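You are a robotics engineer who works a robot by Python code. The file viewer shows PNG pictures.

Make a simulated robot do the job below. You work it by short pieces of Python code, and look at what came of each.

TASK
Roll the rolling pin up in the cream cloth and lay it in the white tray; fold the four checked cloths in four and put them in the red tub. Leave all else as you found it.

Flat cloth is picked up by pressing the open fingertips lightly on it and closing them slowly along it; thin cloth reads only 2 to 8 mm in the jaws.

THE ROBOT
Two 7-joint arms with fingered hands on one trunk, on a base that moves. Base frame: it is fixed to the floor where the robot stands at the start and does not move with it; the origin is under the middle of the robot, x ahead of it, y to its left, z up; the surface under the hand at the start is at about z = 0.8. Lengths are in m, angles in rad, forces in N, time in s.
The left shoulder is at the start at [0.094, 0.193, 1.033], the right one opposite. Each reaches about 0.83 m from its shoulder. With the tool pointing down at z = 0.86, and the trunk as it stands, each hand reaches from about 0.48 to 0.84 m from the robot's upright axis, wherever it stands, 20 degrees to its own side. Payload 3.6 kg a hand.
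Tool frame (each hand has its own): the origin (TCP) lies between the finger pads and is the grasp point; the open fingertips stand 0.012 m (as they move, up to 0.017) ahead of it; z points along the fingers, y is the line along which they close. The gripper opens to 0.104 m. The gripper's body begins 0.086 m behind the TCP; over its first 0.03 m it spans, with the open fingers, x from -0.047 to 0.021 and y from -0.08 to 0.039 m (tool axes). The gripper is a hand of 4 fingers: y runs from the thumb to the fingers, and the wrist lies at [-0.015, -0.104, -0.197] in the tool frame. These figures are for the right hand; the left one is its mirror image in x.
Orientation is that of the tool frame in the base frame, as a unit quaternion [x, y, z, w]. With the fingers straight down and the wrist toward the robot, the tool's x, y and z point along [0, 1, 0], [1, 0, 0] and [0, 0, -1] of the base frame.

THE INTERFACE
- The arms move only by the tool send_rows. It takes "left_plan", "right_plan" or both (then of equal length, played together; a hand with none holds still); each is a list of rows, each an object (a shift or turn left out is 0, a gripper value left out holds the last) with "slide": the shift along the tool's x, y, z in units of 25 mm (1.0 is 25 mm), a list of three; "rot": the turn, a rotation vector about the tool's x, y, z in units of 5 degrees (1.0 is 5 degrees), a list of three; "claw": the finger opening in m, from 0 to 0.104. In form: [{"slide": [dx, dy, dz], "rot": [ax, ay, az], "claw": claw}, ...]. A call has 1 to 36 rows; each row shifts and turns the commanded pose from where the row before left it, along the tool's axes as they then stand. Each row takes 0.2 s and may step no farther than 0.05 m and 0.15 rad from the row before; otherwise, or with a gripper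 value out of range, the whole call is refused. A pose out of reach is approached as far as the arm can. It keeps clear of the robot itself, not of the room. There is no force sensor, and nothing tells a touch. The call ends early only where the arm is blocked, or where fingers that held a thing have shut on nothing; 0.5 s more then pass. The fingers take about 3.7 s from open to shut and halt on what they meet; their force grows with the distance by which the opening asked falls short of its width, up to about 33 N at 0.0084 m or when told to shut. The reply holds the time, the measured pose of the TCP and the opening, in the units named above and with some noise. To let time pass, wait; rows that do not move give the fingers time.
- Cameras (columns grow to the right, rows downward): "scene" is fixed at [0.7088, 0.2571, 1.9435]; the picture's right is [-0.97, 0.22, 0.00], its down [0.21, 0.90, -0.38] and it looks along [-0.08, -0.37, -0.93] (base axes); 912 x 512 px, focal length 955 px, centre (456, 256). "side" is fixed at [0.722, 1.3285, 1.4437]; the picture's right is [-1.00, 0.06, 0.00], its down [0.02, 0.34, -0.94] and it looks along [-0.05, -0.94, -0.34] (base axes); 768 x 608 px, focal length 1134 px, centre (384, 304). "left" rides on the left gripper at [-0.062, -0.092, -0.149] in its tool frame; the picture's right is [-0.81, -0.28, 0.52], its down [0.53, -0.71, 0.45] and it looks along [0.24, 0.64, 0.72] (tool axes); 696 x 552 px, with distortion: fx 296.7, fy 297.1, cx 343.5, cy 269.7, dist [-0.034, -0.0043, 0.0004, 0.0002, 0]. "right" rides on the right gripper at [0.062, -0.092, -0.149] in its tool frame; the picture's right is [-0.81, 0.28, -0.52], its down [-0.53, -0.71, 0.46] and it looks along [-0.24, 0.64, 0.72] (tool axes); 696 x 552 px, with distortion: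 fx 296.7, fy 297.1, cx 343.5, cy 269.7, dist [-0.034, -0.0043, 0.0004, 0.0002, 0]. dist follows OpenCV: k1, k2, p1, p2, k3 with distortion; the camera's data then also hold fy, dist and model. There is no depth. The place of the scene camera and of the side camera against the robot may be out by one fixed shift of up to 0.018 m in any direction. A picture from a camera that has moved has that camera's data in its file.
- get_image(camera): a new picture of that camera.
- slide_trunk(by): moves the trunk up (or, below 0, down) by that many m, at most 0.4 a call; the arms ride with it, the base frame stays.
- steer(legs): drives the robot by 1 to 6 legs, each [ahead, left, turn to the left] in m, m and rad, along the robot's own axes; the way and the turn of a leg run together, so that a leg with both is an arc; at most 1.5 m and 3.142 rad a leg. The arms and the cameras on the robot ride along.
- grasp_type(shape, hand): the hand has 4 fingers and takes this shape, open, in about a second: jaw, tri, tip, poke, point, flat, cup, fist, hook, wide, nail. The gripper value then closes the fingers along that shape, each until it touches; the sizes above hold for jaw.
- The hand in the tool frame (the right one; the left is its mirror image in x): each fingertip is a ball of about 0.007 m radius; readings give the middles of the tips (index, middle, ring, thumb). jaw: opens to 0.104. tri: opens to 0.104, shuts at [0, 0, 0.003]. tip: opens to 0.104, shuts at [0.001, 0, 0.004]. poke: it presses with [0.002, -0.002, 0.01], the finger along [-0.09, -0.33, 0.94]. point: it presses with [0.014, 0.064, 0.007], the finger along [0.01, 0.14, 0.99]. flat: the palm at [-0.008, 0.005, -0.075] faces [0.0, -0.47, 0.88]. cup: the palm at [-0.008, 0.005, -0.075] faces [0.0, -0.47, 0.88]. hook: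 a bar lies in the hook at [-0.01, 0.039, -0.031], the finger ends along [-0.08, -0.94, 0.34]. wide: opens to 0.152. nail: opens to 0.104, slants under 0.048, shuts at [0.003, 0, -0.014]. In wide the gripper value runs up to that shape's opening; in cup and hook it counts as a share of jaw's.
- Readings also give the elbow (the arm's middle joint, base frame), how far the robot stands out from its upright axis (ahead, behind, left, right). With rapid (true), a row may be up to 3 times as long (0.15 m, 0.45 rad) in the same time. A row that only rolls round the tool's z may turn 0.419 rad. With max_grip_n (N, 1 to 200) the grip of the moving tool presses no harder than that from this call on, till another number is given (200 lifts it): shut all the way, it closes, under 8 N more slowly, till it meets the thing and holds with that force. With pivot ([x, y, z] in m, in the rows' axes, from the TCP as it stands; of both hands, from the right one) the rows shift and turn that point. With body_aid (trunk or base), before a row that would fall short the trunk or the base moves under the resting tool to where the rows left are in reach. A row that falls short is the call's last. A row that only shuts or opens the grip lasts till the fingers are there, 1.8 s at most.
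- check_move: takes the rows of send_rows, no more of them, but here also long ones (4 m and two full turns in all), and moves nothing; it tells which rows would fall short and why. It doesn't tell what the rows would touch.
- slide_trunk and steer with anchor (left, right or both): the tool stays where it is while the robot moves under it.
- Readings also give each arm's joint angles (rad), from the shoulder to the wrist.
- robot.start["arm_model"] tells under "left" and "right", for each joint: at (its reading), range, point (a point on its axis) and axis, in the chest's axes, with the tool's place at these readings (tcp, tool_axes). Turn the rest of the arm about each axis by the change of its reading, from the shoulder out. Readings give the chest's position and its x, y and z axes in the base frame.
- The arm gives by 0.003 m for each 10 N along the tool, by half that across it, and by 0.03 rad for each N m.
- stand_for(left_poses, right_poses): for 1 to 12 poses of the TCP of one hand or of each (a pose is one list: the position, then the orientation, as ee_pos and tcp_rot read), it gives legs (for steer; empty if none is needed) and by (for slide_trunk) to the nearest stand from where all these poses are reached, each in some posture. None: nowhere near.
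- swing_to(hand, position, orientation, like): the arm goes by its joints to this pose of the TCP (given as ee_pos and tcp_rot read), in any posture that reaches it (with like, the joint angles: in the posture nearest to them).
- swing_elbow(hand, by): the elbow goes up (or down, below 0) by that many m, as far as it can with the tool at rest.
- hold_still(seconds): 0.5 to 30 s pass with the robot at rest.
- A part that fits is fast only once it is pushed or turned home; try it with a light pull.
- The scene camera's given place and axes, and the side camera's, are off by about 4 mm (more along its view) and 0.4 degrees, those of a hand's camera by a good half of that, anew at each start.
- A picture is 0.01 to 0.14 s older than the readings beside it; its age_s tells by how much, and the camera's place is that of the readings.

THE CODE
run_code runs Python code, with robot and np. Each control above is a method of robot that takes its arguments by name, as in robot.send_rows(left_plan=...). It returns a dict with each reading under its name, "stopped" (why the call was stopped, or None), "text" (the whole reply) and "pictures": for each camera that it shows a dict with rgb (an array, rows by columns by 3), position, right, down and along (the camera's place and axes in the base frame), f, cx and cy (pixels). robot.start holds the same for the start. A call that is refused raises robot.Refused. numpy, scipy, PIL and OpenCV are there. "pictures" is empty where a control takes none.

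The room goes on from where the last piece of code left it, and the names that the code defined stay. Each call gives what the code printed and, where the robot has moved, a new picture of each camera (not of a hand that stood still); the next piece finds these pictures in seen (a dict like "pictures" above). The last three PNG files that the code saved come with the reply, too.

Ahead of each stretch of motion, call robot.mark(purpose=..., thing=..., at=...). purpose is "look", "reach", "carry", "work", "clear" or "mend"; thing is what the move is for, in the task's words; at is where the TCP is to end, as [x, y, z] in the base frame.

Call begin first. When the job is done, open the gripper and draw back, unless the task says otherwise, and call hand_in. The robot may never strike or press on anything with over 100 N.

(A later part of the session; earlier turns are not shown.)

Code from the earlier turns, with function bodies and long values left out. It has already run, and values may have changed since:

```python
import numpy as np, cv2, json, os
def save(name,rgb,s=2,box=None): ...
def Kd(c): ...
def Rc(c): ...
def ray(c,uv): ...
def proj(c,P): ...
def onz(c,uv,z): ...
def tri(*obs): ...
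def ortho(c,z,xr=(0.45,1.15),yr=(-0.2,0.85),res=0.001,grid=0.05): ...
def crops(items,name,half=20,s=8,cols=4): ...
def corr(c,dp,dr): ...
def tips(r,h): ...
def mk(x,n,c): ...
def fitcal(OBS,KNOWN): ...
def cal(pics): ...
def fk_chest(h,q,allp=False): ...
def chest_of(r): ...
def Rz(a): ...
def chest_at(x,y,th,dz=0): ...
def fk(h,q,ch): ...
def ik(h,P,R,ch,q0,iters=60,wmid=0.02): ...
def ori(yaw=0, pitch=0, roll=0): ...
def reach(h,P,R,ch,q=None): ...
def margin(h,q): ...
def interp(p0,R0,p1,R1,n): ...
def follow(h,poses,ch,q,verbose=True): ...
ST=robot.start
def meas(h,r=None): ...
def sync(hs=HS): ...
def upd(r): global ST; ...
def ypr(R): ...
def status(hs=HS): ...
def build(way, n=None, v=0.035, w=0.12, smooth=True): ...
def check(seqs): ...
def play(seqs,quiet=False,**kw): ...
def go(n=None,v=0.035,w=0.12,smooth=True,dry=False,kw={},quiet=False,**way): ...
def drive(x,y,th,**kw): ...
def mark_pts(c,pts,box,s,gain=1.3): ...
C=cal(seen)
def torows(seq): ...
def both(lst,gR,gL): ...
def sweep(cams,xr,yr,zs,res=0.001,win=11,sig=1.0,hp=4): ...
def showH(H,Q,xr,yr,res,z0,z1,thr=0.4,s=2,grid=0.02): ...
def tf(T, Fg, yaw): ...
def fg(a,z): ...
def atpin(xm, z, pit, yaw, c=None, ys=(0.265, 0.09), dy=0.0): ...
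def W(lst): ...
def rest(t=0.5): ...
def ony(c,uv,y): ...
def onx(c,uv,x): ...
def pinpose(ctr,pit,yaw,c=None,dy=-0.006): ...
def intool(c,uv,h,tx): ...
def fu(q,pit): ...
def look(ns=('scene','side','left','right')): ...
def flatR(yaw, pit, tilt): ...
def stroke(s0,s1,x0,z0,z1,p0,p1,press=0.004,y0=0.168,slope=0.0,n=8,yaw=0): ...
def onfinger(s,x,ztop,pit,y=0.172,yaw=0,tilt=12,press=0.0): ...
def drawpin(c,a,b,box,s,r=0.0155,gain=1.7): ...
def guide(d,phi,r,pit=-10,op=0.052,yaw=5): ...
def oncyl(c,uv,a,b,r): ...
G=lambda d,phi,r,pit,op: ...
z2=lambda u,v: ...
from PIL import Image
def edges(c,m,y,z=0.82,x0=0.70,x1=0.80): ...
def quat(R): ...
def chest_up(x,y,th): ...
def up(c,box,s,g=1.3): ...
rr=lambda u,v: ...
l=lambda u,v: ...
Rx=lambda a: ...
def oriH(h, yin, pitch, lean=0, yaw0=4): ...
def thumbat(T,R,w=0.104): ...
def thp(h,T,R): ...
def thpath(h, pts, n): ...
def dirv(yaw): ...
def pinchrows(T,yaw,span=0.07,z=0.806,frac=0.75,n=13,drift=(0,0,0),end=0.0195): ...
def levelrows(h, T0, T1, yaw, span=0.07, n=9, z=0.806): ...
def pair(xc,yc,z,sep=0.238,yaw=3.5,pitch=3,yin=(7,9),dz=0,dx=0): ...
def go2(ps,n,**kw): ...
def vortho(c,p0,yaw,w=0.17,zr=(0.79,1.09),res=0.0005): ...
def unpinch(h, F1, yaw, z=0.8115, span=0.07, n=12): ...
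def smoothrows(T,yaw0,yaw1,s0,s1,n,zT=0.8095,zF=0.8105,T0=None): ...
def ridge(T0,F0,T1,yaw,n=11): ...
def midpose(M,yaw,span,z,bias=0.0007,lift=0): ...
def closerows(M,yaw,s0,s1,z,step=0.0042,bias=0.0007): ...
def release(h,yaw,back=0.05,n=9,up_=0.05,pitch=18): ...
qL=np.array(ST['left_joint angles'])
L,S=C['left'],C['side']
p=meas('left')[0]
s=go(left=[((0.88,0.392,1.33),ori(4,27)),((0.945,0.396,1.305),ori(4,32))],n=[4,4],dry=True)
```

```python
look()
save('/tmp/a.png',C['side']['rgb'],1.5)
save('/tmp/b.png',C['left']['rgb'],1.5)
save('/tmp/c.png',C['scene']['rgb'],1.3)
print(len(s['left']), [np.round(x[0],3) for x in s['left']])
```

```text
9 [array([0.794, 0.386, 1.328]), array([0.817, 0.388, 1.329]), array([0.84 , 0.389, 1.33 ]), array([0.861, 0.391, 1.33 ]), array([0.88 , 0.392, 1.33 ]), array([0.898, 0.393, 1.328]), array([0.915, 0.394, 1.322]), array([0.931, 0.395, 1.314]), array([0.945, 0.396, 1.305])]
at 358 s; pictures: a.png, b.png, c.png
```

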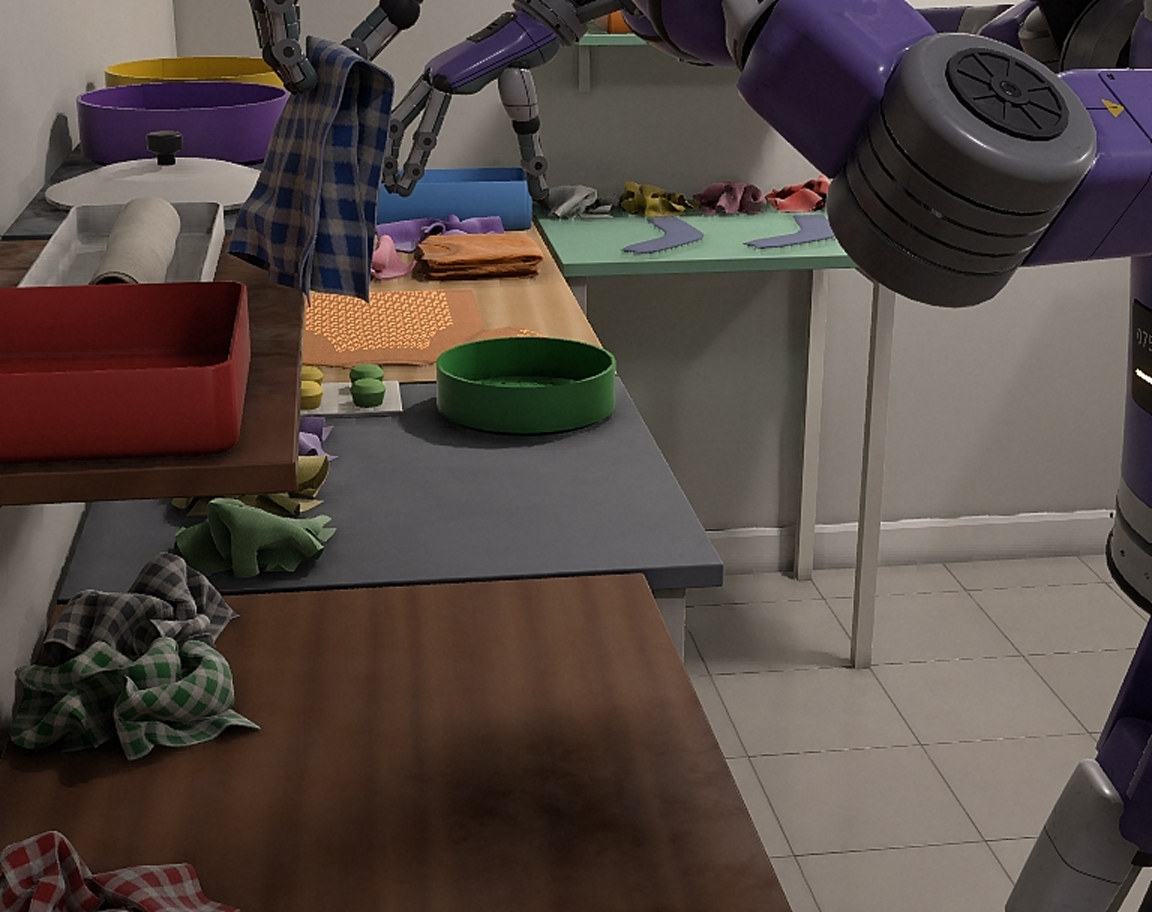

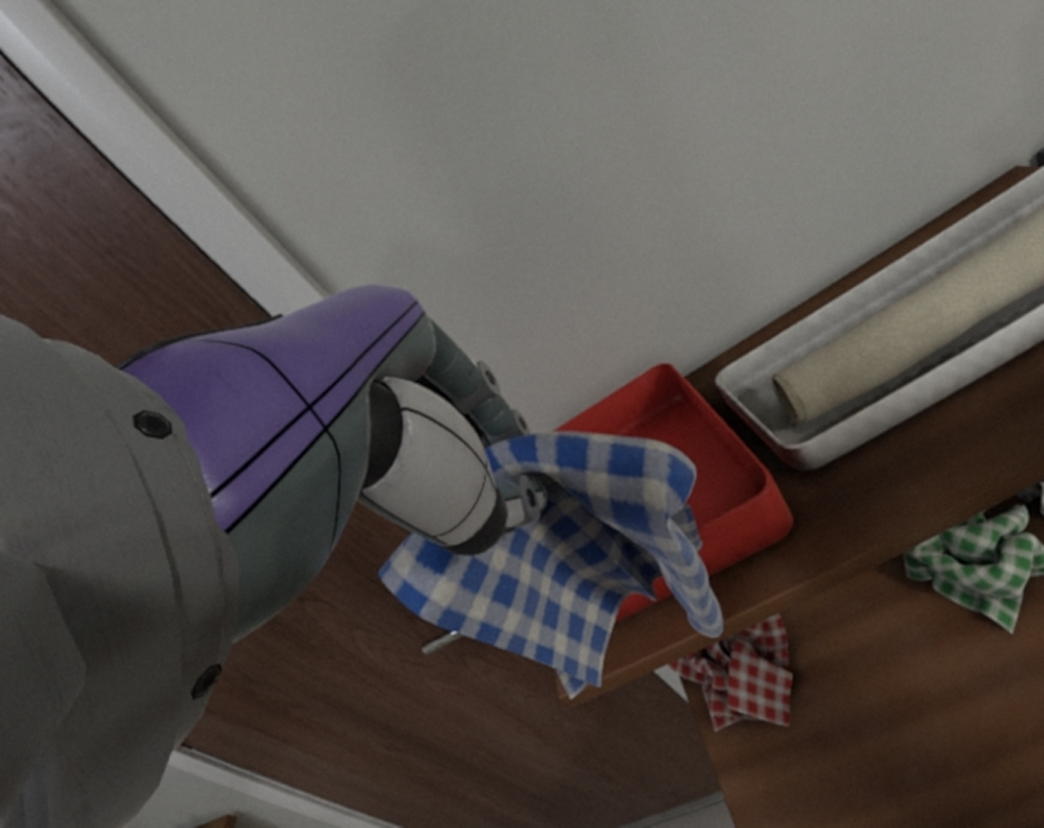

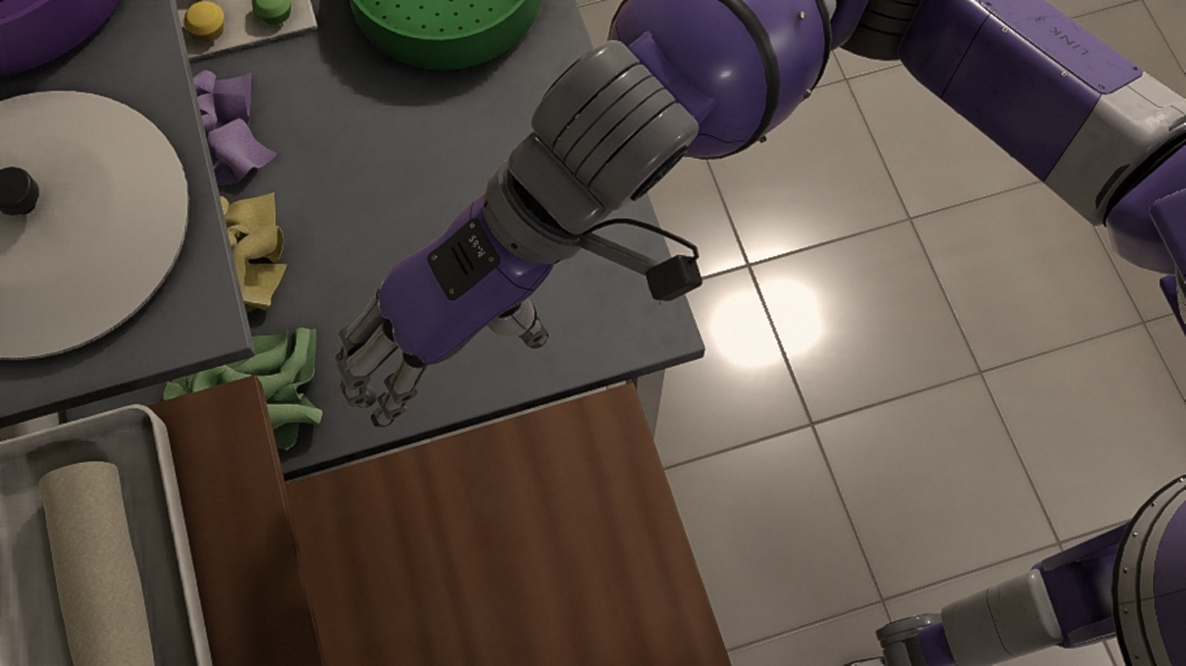

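```python
robot.mark(purpose='carry',thing='blue checked cloth',at=[0.91,0.395,1.165])
play(s)
look()
save('/tmp/a.png',up(C['side'],(0,0,400,340),3),1)
save('/tmp/b.png',up(C['left'],(200,200,620,500),2.6),1)
```

```text
rows 8
t=360.3 stopped=None base=[0.2167, 0.2448, 0.065]
  left [0.947  0.396  1.3041] ypr [ 3.9 31.9  0.1] meas-cmd mm [ 2.   0.  -0.9] deg [ 0.   0.1 -0. ] w 0.0077 q [ 1.73  0.3  -1.03  1.05  0.51 -1.04  0.72] elb [0.52, 0.526, 1.303]
at 363 s; pictures: scene, left, side, a.png, b.png
```

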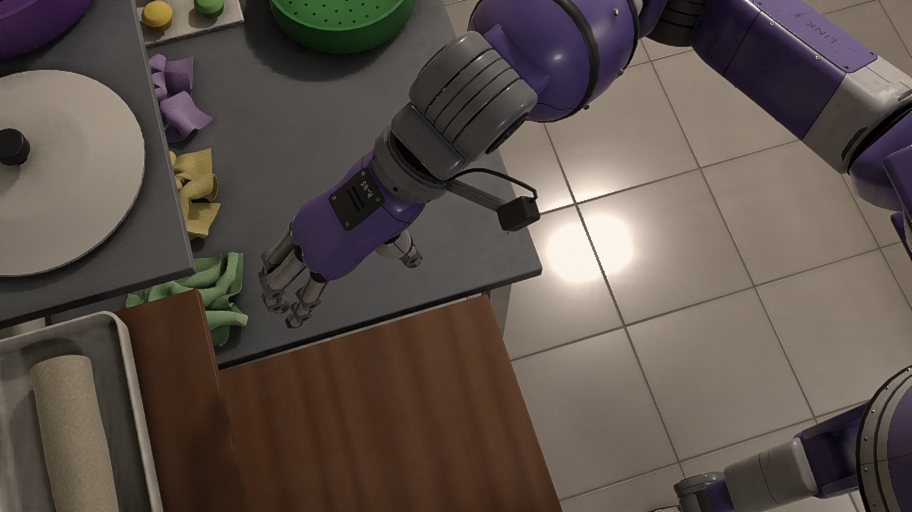

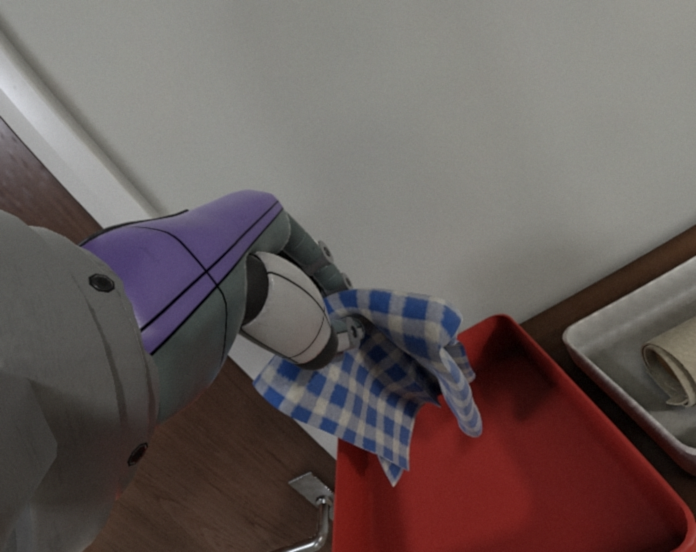

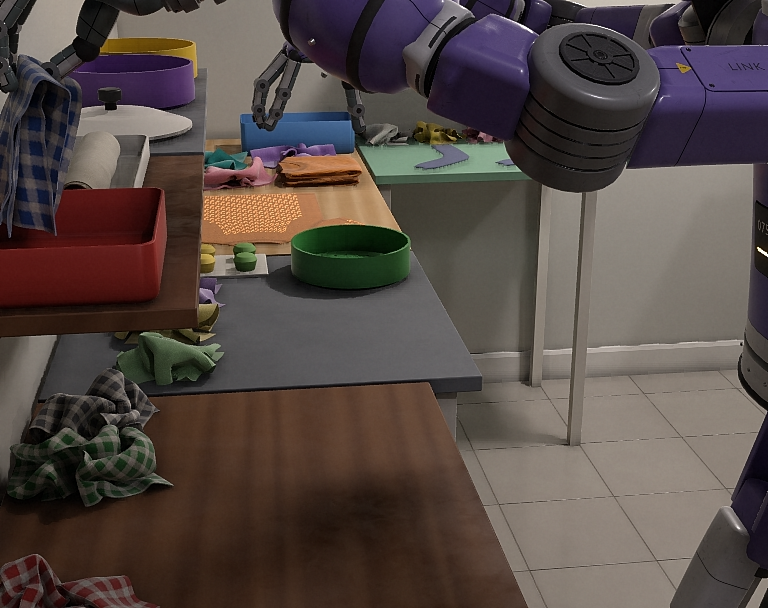

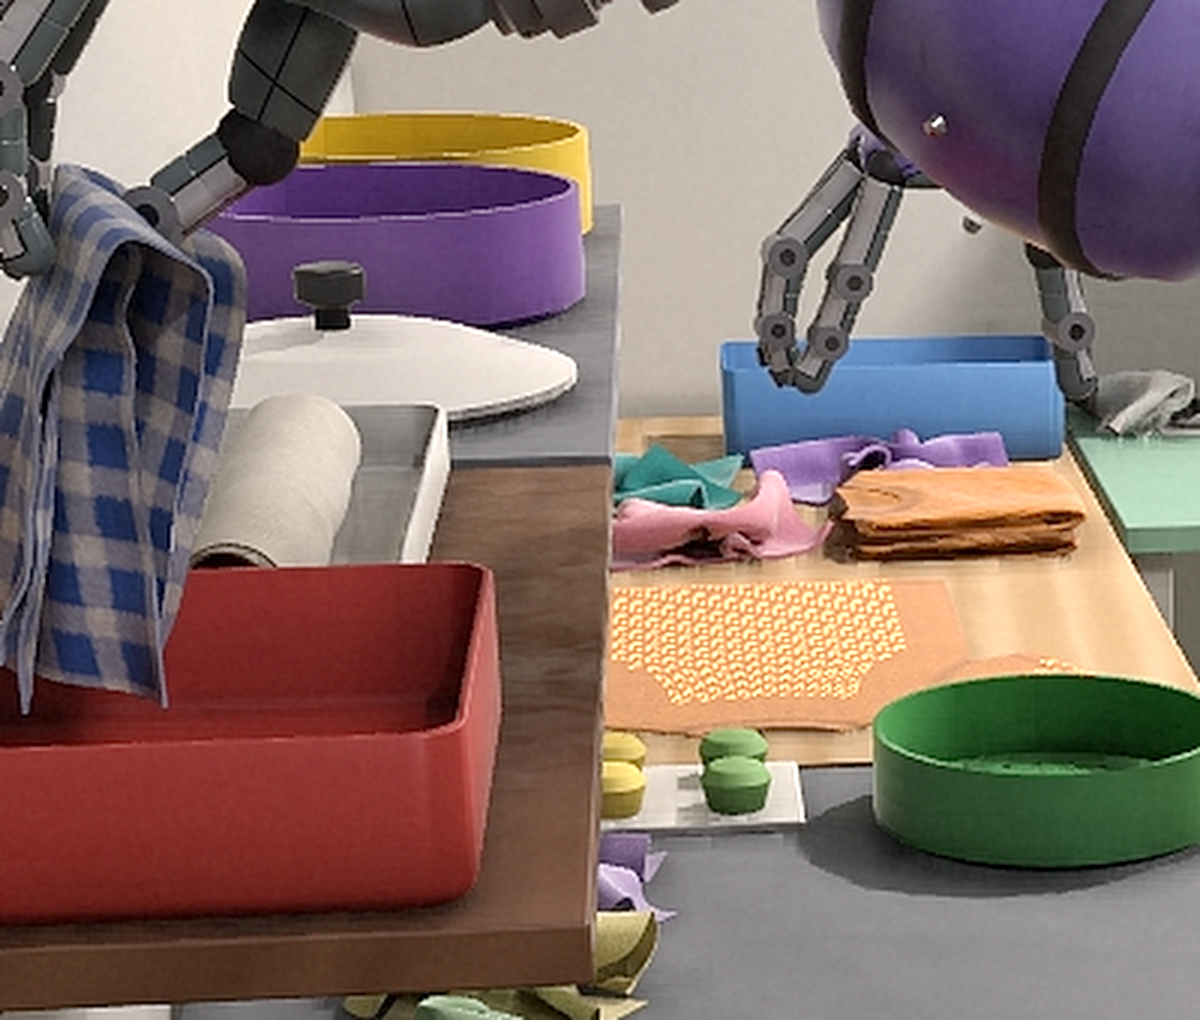

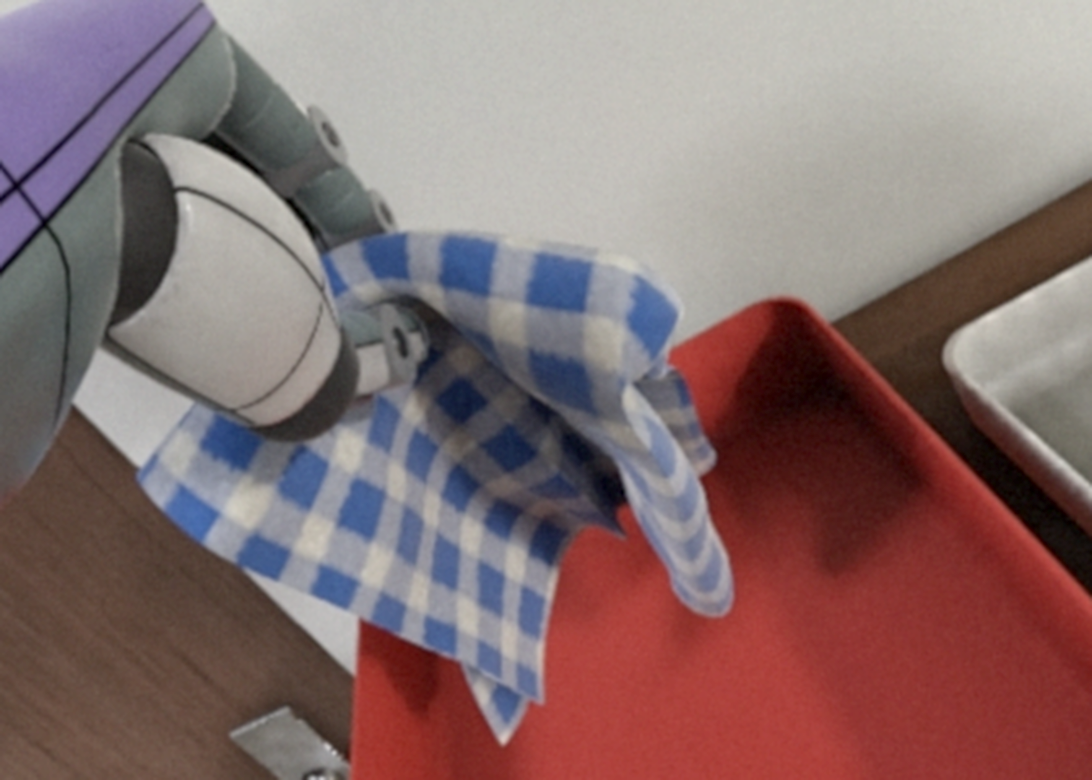

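```python
L=C['left'];S=C['side']
print(tri((L,(407.7,469.2)),(S,(55,235))))
print(tri((L,(393.5,485.8)),(S,(9,237))))
for uv in [(407.7,469.2),(393.5,485.8),(440,405.8),(477,435),(473,380)]:
    print(uv,[np.round(onz(L,uv,z),3) for z in (1.19,1.21)])
print('rim', [np.round(onz(L,uv,1.192),3) for uv in [(500,315),(338,470),(336,545),(690,530),(470,327)]])
Image.fromarray(ortho(L,1.192,(0.8,1.1),(0.25,0.55),0.0004)).save('/tmp/a.png')
```

```text
(array([0.9285, 0.4234, 1.1868]), array([0.0017, 0.0017]))
(array([0.9449, 0.4454, 1.1821]), array([0.0162, 0.0162]))
(407.7, 469.2) [array([0.928, 0.422, 1.19 ]), array([0.914, 0.412, 1.21 ])]
(393.5, 485.8) [array([0.92 , 0.434, 1.19 ]), array([0.907, 0.423, 1.21 ])]
(440, 405.8) [array([0.969, 0.388, 1.19 ]), array([0.95 , 0.382, 1.21 ])]
(477, 435) [array([0.935, 0.368, 1.19 ]), array([0.92 , 0.363, 1.21 ])]
(473, 380) [array([0.98 , 0.357, 1.19 ]), array([0.96 , 0.353, 1.21 ])]
rim [array([1.034, 0.312, 1.192]), array([0.945, 0.485, 1.192]), array([0.892, 0.479, 1.192]), array([0.858, 0.297, 1.192]), array([1.038, 0.341, 1.192])]
at 363 s; pictures: a.png
```

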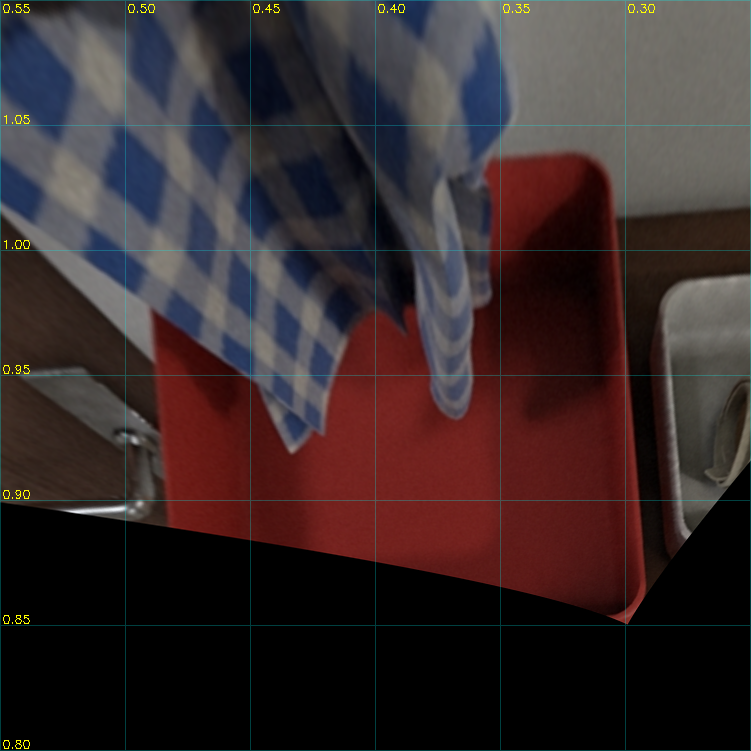

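```python
ty=lambda x:0.394+(x-0.937)*0.075
W=[(0.975,1.283,36),(0.997,1.257,38),(0.965,1.243,36),(0.92,1.222,30),(0.895,1.200,21),(0.903,1.170,12)]
P=[((x,ty(x),z),ori(4,p)) for x,z,p in W]
q=np.array(ST['left_joints']) if 'left_joints' in ST else None
print([k for k in ST.keys() if 'left' in k])
s=go(left=P,n=[4,4,5,6,4,5],dry=True)
# wall position
L=C['left']
print([np.round(onz(L,uv,1.141),3) for uv in [(530,322),(600,283),(690,232)]])
```

```text
['left_ee_pos', 'left_tcp_rot', 'left_width', 'left_shape', 'left_fingertips', 'left_joint angles', 'left_elbow', "left joints allow a turn about the tool's z of", 'trunk travel left (down, up)']
rows 28 every row is in reach
left fingertips at the last pose, as now bent (base frame): [[0.916, 0.387, 1.168], [0.913, 0.402, 1.168], [0.908, 0.42, 1.171], [0.899, 0.39, 1.168]]
[array([1.068, 0.288, 1.141]), array([1.075, 0.212, 1.141]), array([1.081, 0.119, 1.141])]
at 365 s; pictures: scene, side
```

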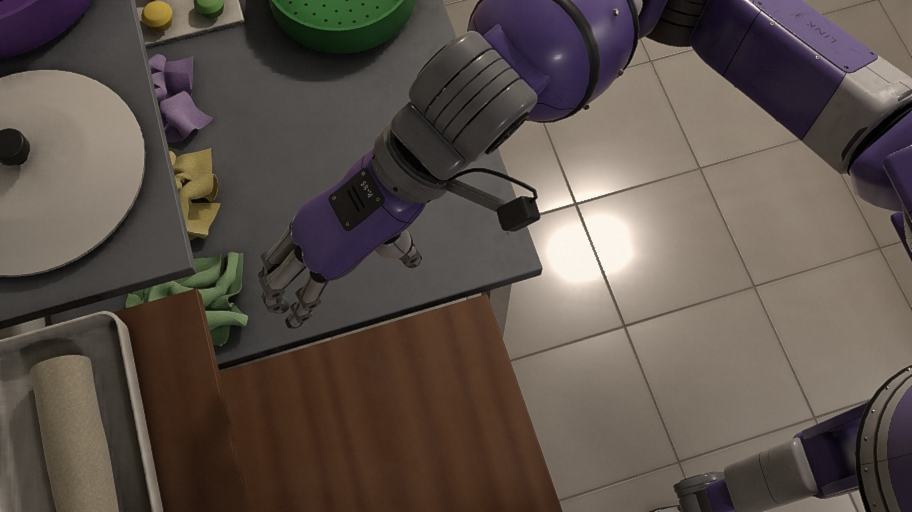

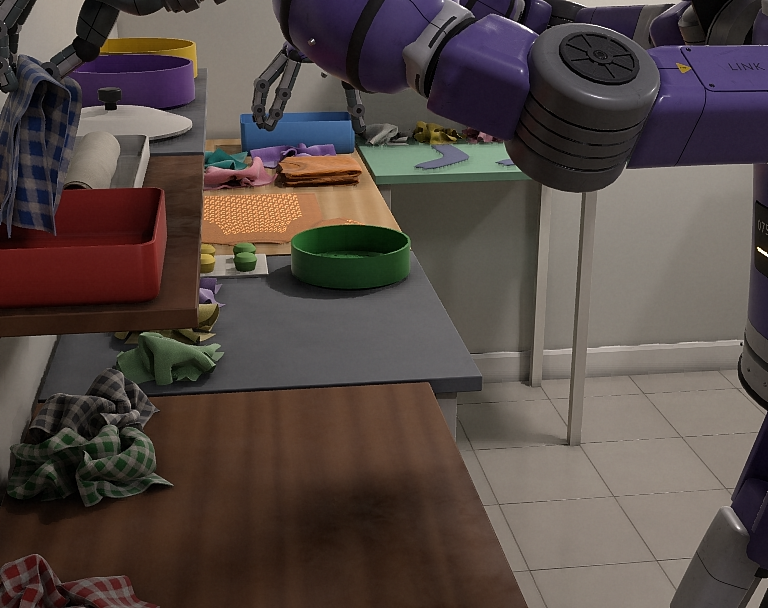

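```python
s_all=s
play({'left':s_all['left'][:20]})
look(('side','left'))
save('/tmp/a.png',up(C['side'],(0,0,400,340),3),1)
save('/tmp/b.png',up(C['left'],(200,200,620,500),2.6),1)
```

```text
rows 19
t=371.5 stopped=None base=[0.2167, 0.2448, 0.065]
  left [0.9214 0.3928 1.2214] ypr [ 4.  29.9  0. ] meas-cmd mm [ 1.4  0.1 -0.6] deg [0.  0.1 0. ] w 0.0077 q [ 1.55  0.39 -1.04  1.27  0.4  -1.07  0.85] elb [0.507, 0.552, 1.25]
at 373 s; pictures: scene, left, side, a.png, b.png
```

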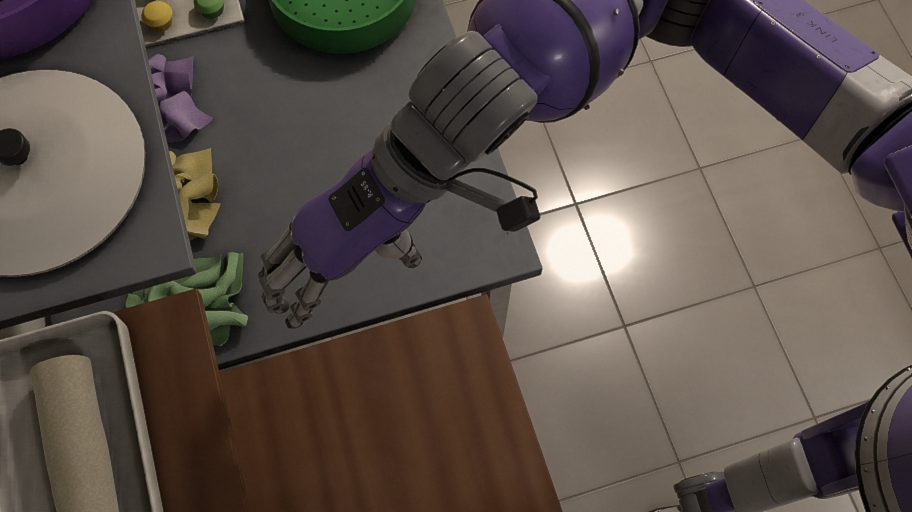

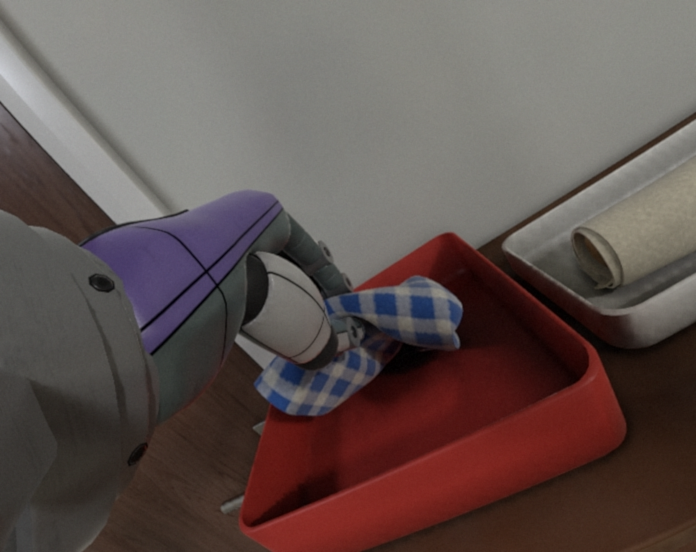

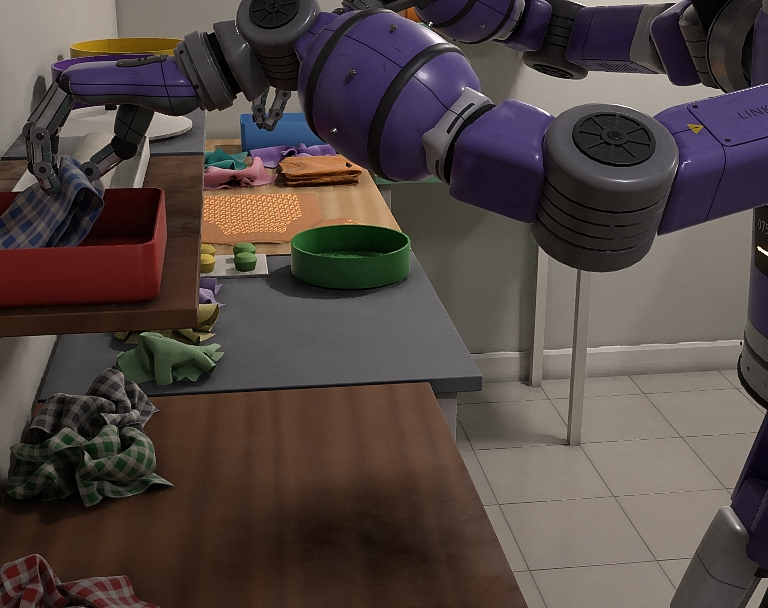

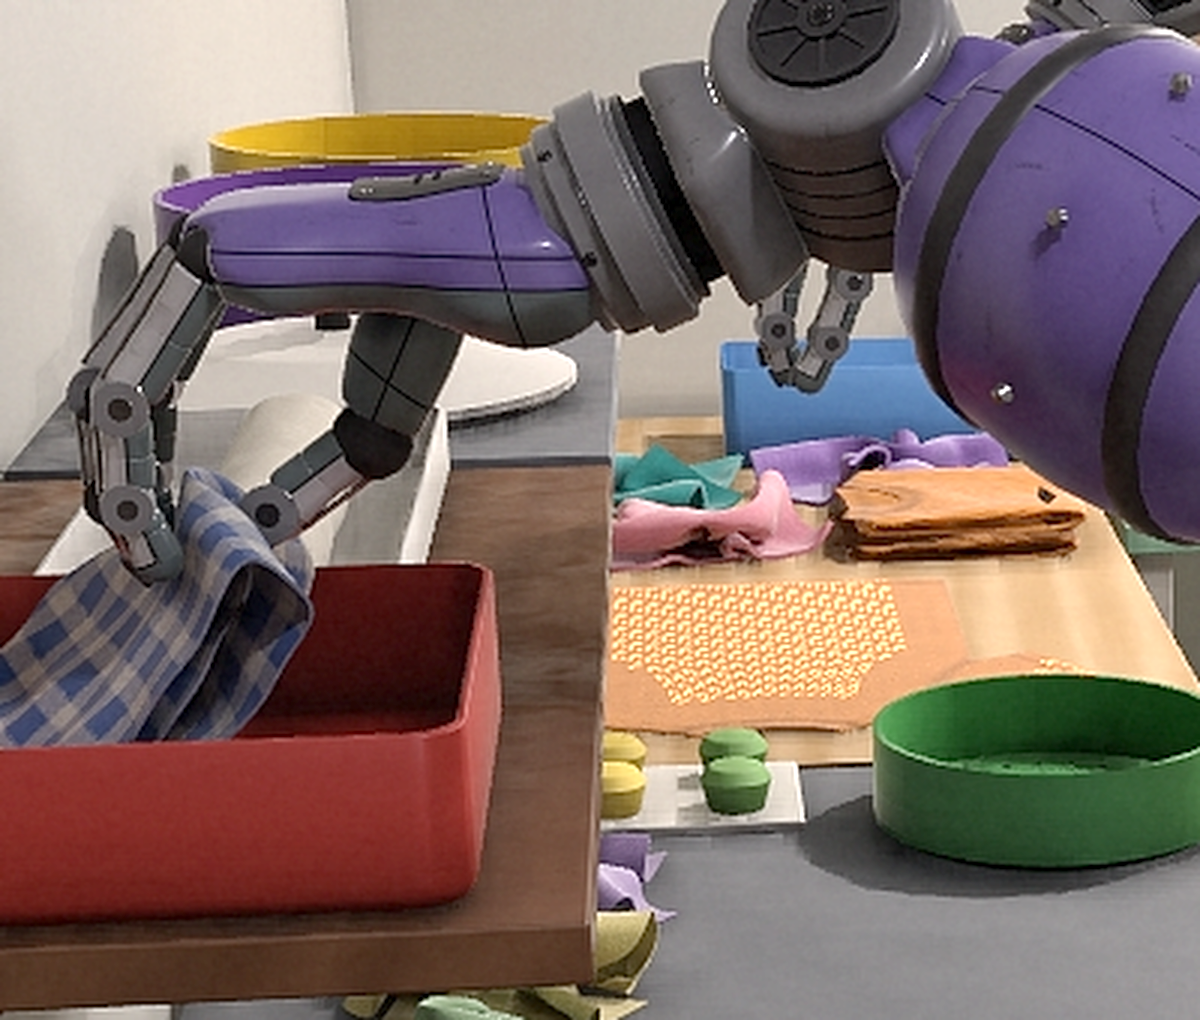

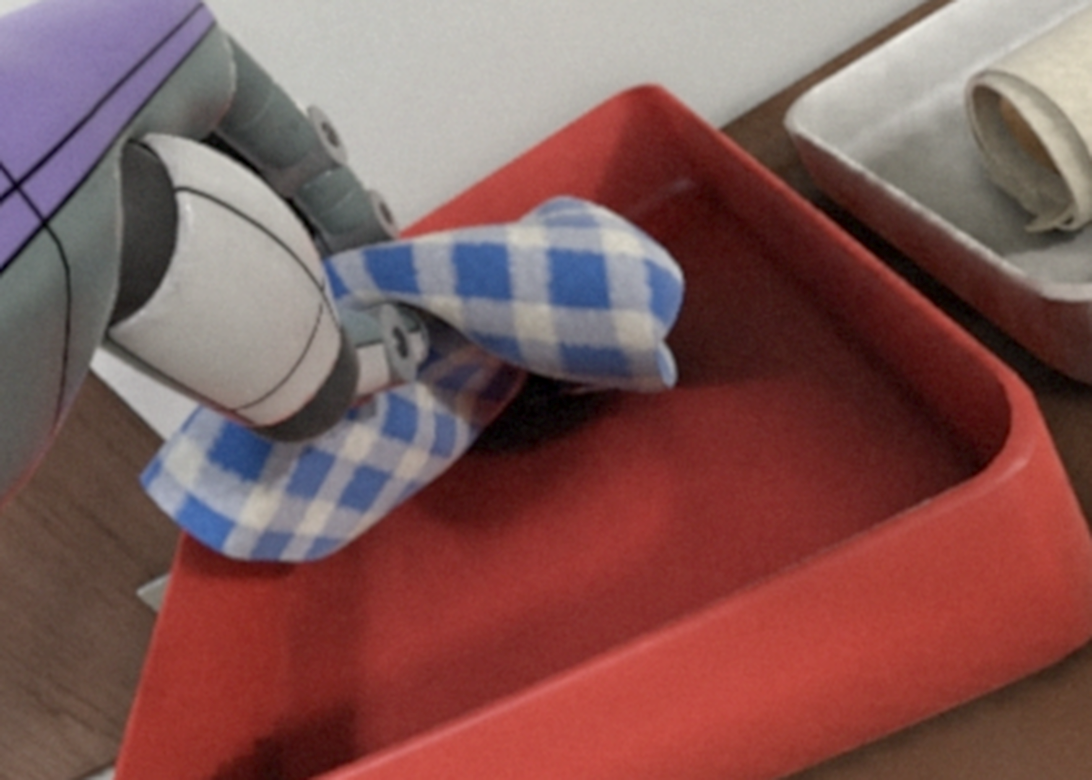

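```python
W=[(0.893,1.203,21),(0.893,1.182,15),(0.899,1.167,11)]
go(left=[((x,ty(x),z),ori(4,p)) for x,z,p in W],n=[4,3,3])
look(('side','left'))
save('/tmp/a.png',up(C['side'],(0,60,300,340),3.5),1)
save('/tmp/b.png',up(C['left'],(180,130,660,500),2.3),1)
```

```text
rows 10
t=377.2 stopped=None base=[0.2167, 0.2448, 0.065]
  left [0.9002 0.3908 1.1671] ypr [ 3.9 11.2 -0.1] meas-cmd mm [ 1.2 -0.4  0.1] deg [-0.  -0.2 -0.1] w 0.0077 q [ 1.57  0.31 -1.02  1.09  0.65 -1.23  0.67] elb [0.515, 0.529, 1.256]
at 379 s; pictures: scene, left, side, a.png, b.png
```

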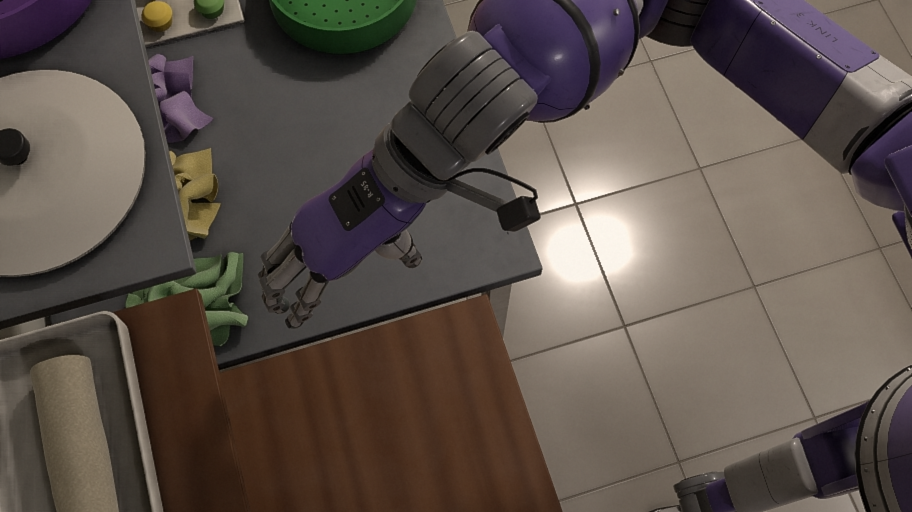

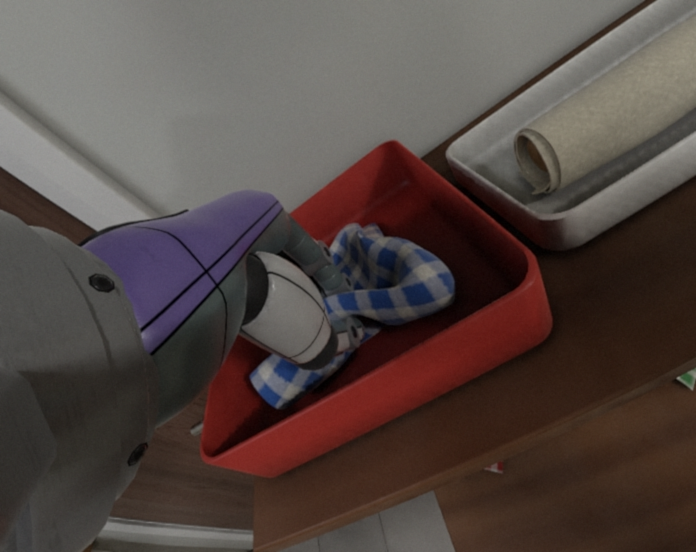

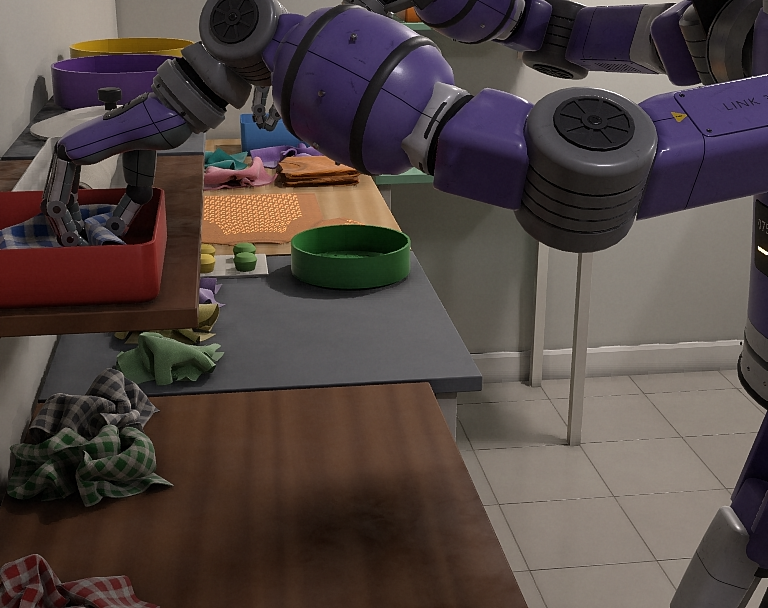

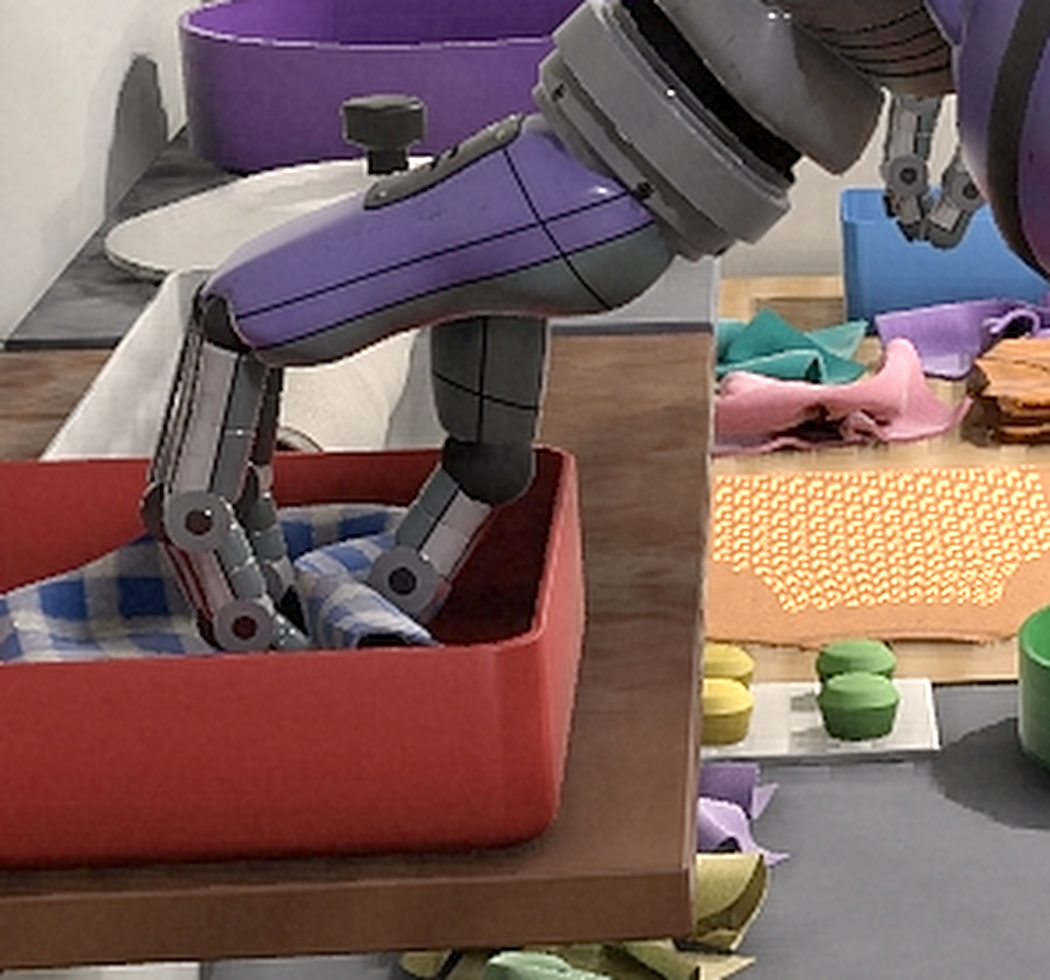

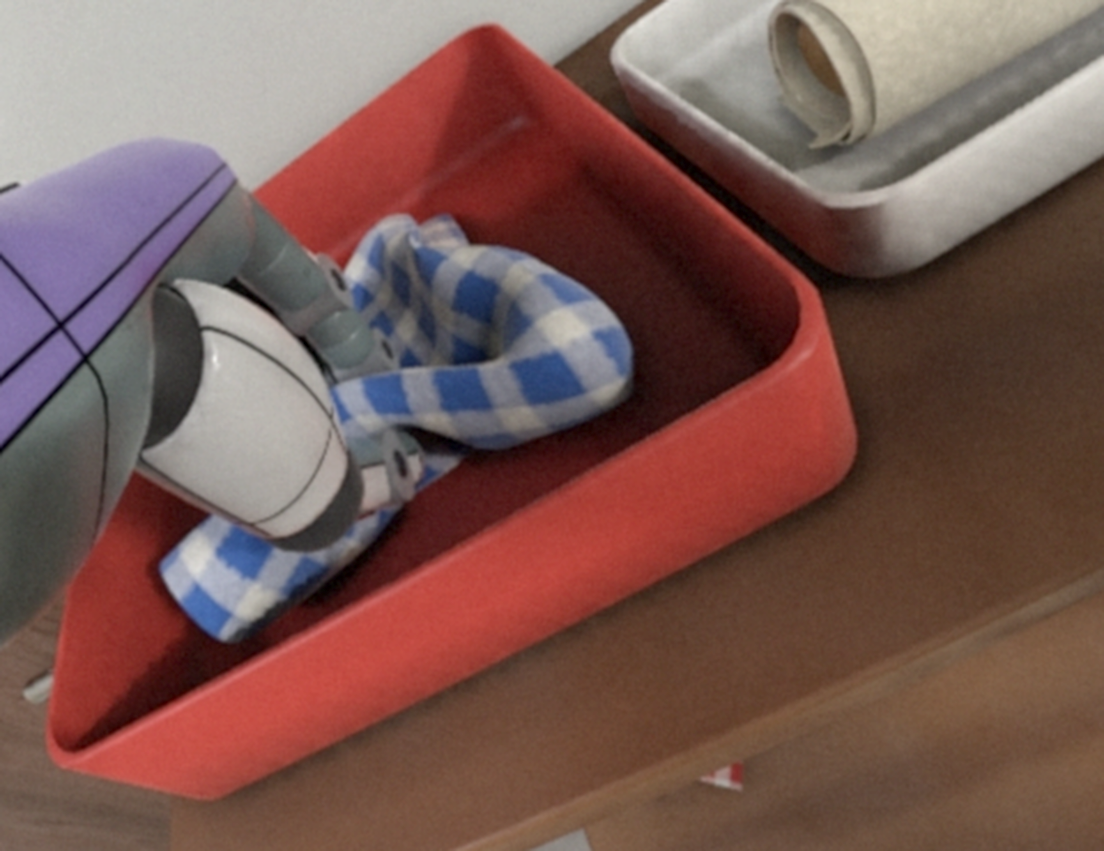

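```python
L=C['left'];S=C['side']
a=ortho(L,1.148,(0.82,1.08),(0.27,0.52),0.0004);b=ortho(L,1.175,(0.82,1.08),(0.27,0.52),0.0004)
Image.fromarray(np.clip(np.hstack([a,b])*1.5,0,255).astype(np.uint8)).save('/tmp/a.png')
save('/tmp/b.png',up(L,(300,200,480,360),6,1.5),1)
save('/tmp/c.png',up(S,(0,180,180,270),6,1.5),1)
print(L['position'])
```

```text
[0.7843 0.3215 1.296 ]
at 379 s; pictures: a.png, b.png, c.png
```

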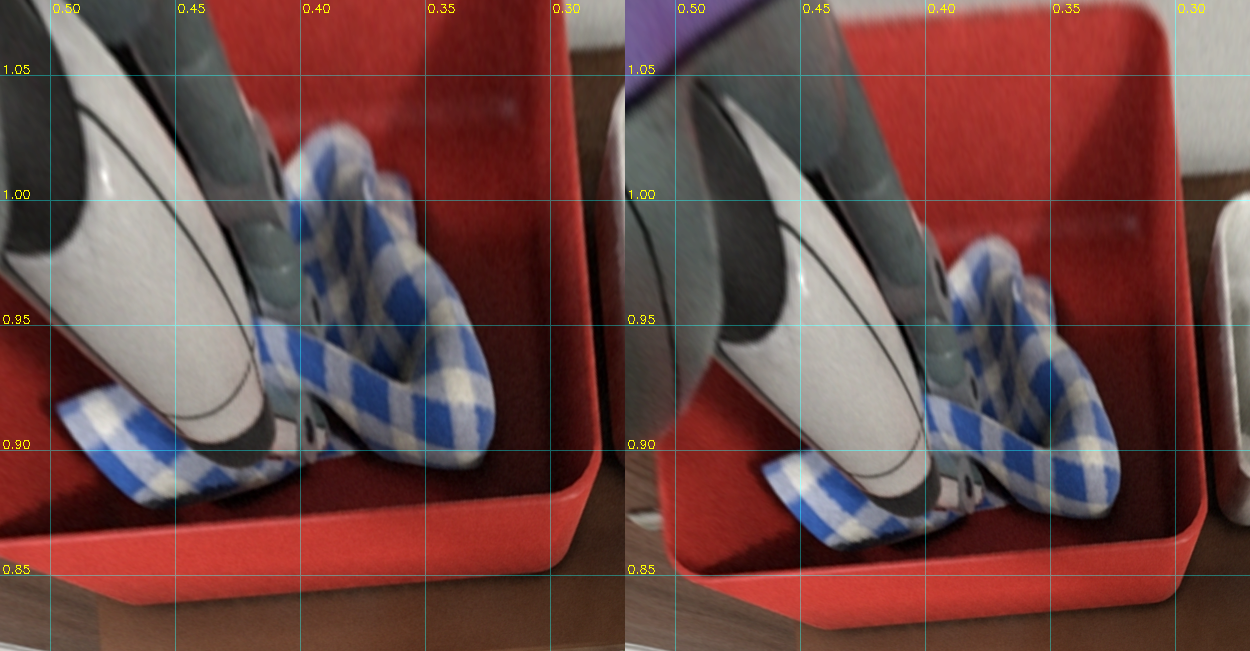

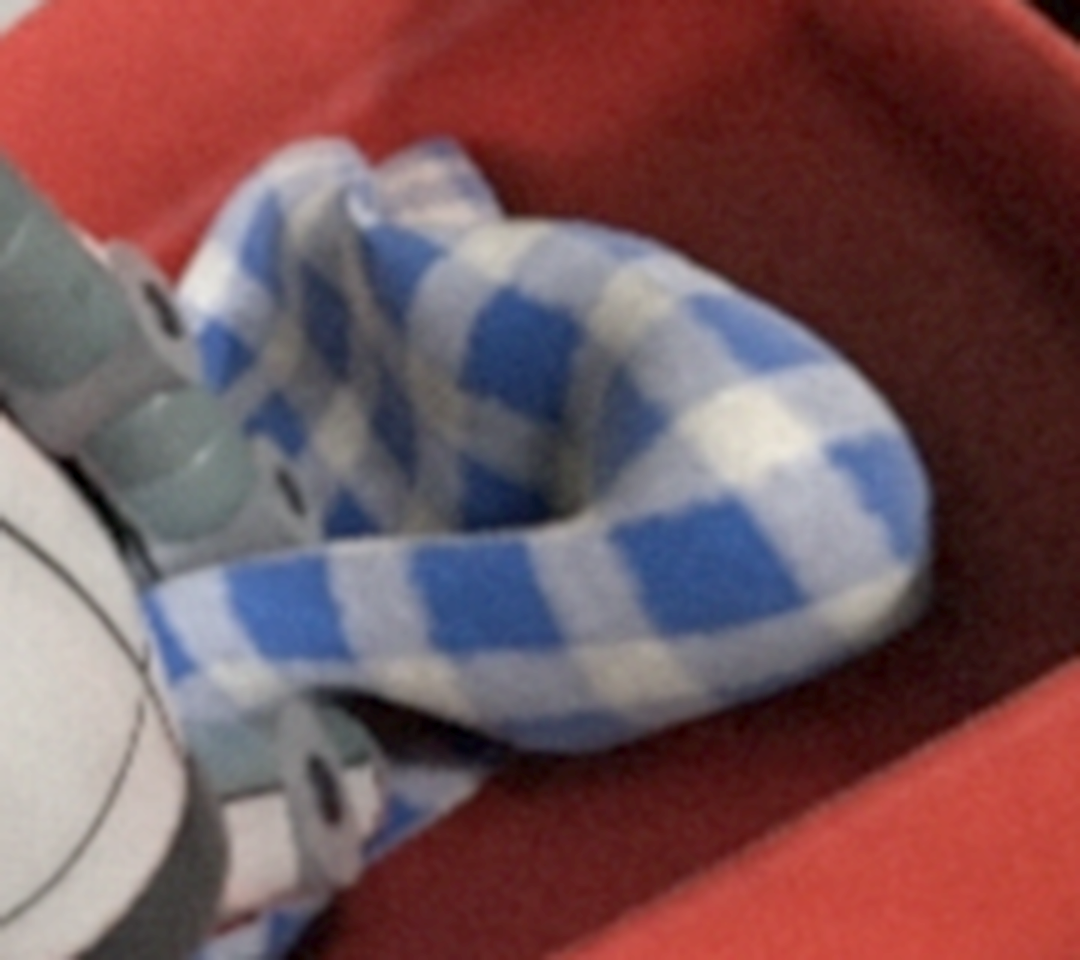

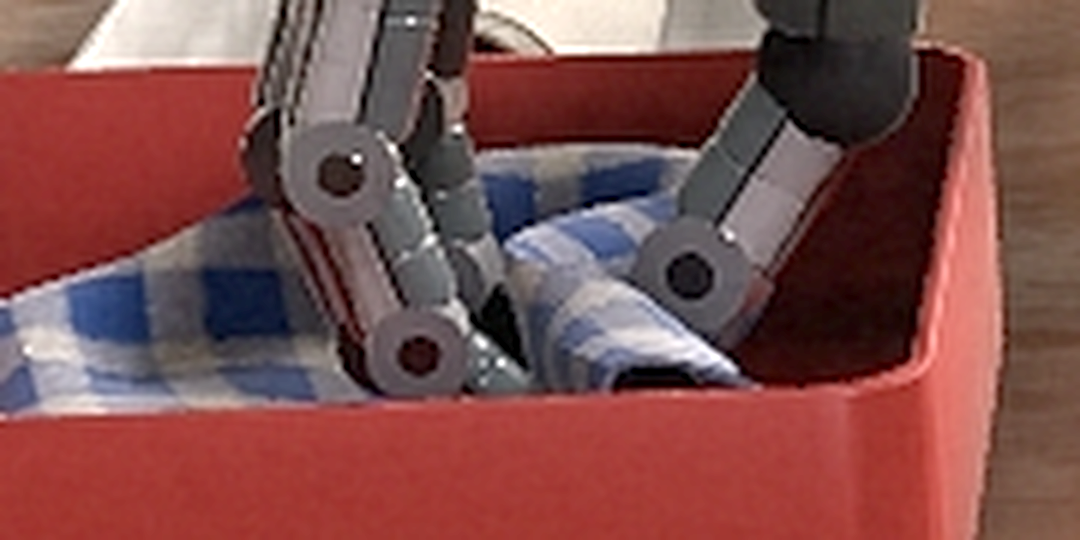

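```python
robot.mark(purpose='clear',thing='blue checked cloth',at=[0.875,0.39,1.235])
go(left=[((0.894,ty(0.894),1.169),ori(4,9),0.034),((0.891,ty(0.89),1.198),ori(4,6),0.042),((0.878,ty(0.88),1.235),ori(4,2),0.05)],n=[7,4,3],smooth=False)
look(('side','left'))
L=C['left'];S=C['side']
save('/tmp/a.png',up(C['side'],(0,60,300,340),3.5),1)
save('/tmp/b.png',up(C['left'],(240,160,600,460),3),1)
```

```text
rows 14
t=383.0 stopped=None base=[0.2167, 0.2448, 0.065]
  left [0.8791 0.3896 1.235 ] ypr [3.9 1.8 0.1] meas-cmd mm [ 1.1 -0.1  0. ] deg [ 0.1  0.2 -0.1] w 0.0493 q [ 1.76  0.23 -0.99  0.89  0.83 -1.43  0.53] elb [0.524, 0.505, 1.315]
at 385 s; pictures: scene, left, side, a.png, b.png
```

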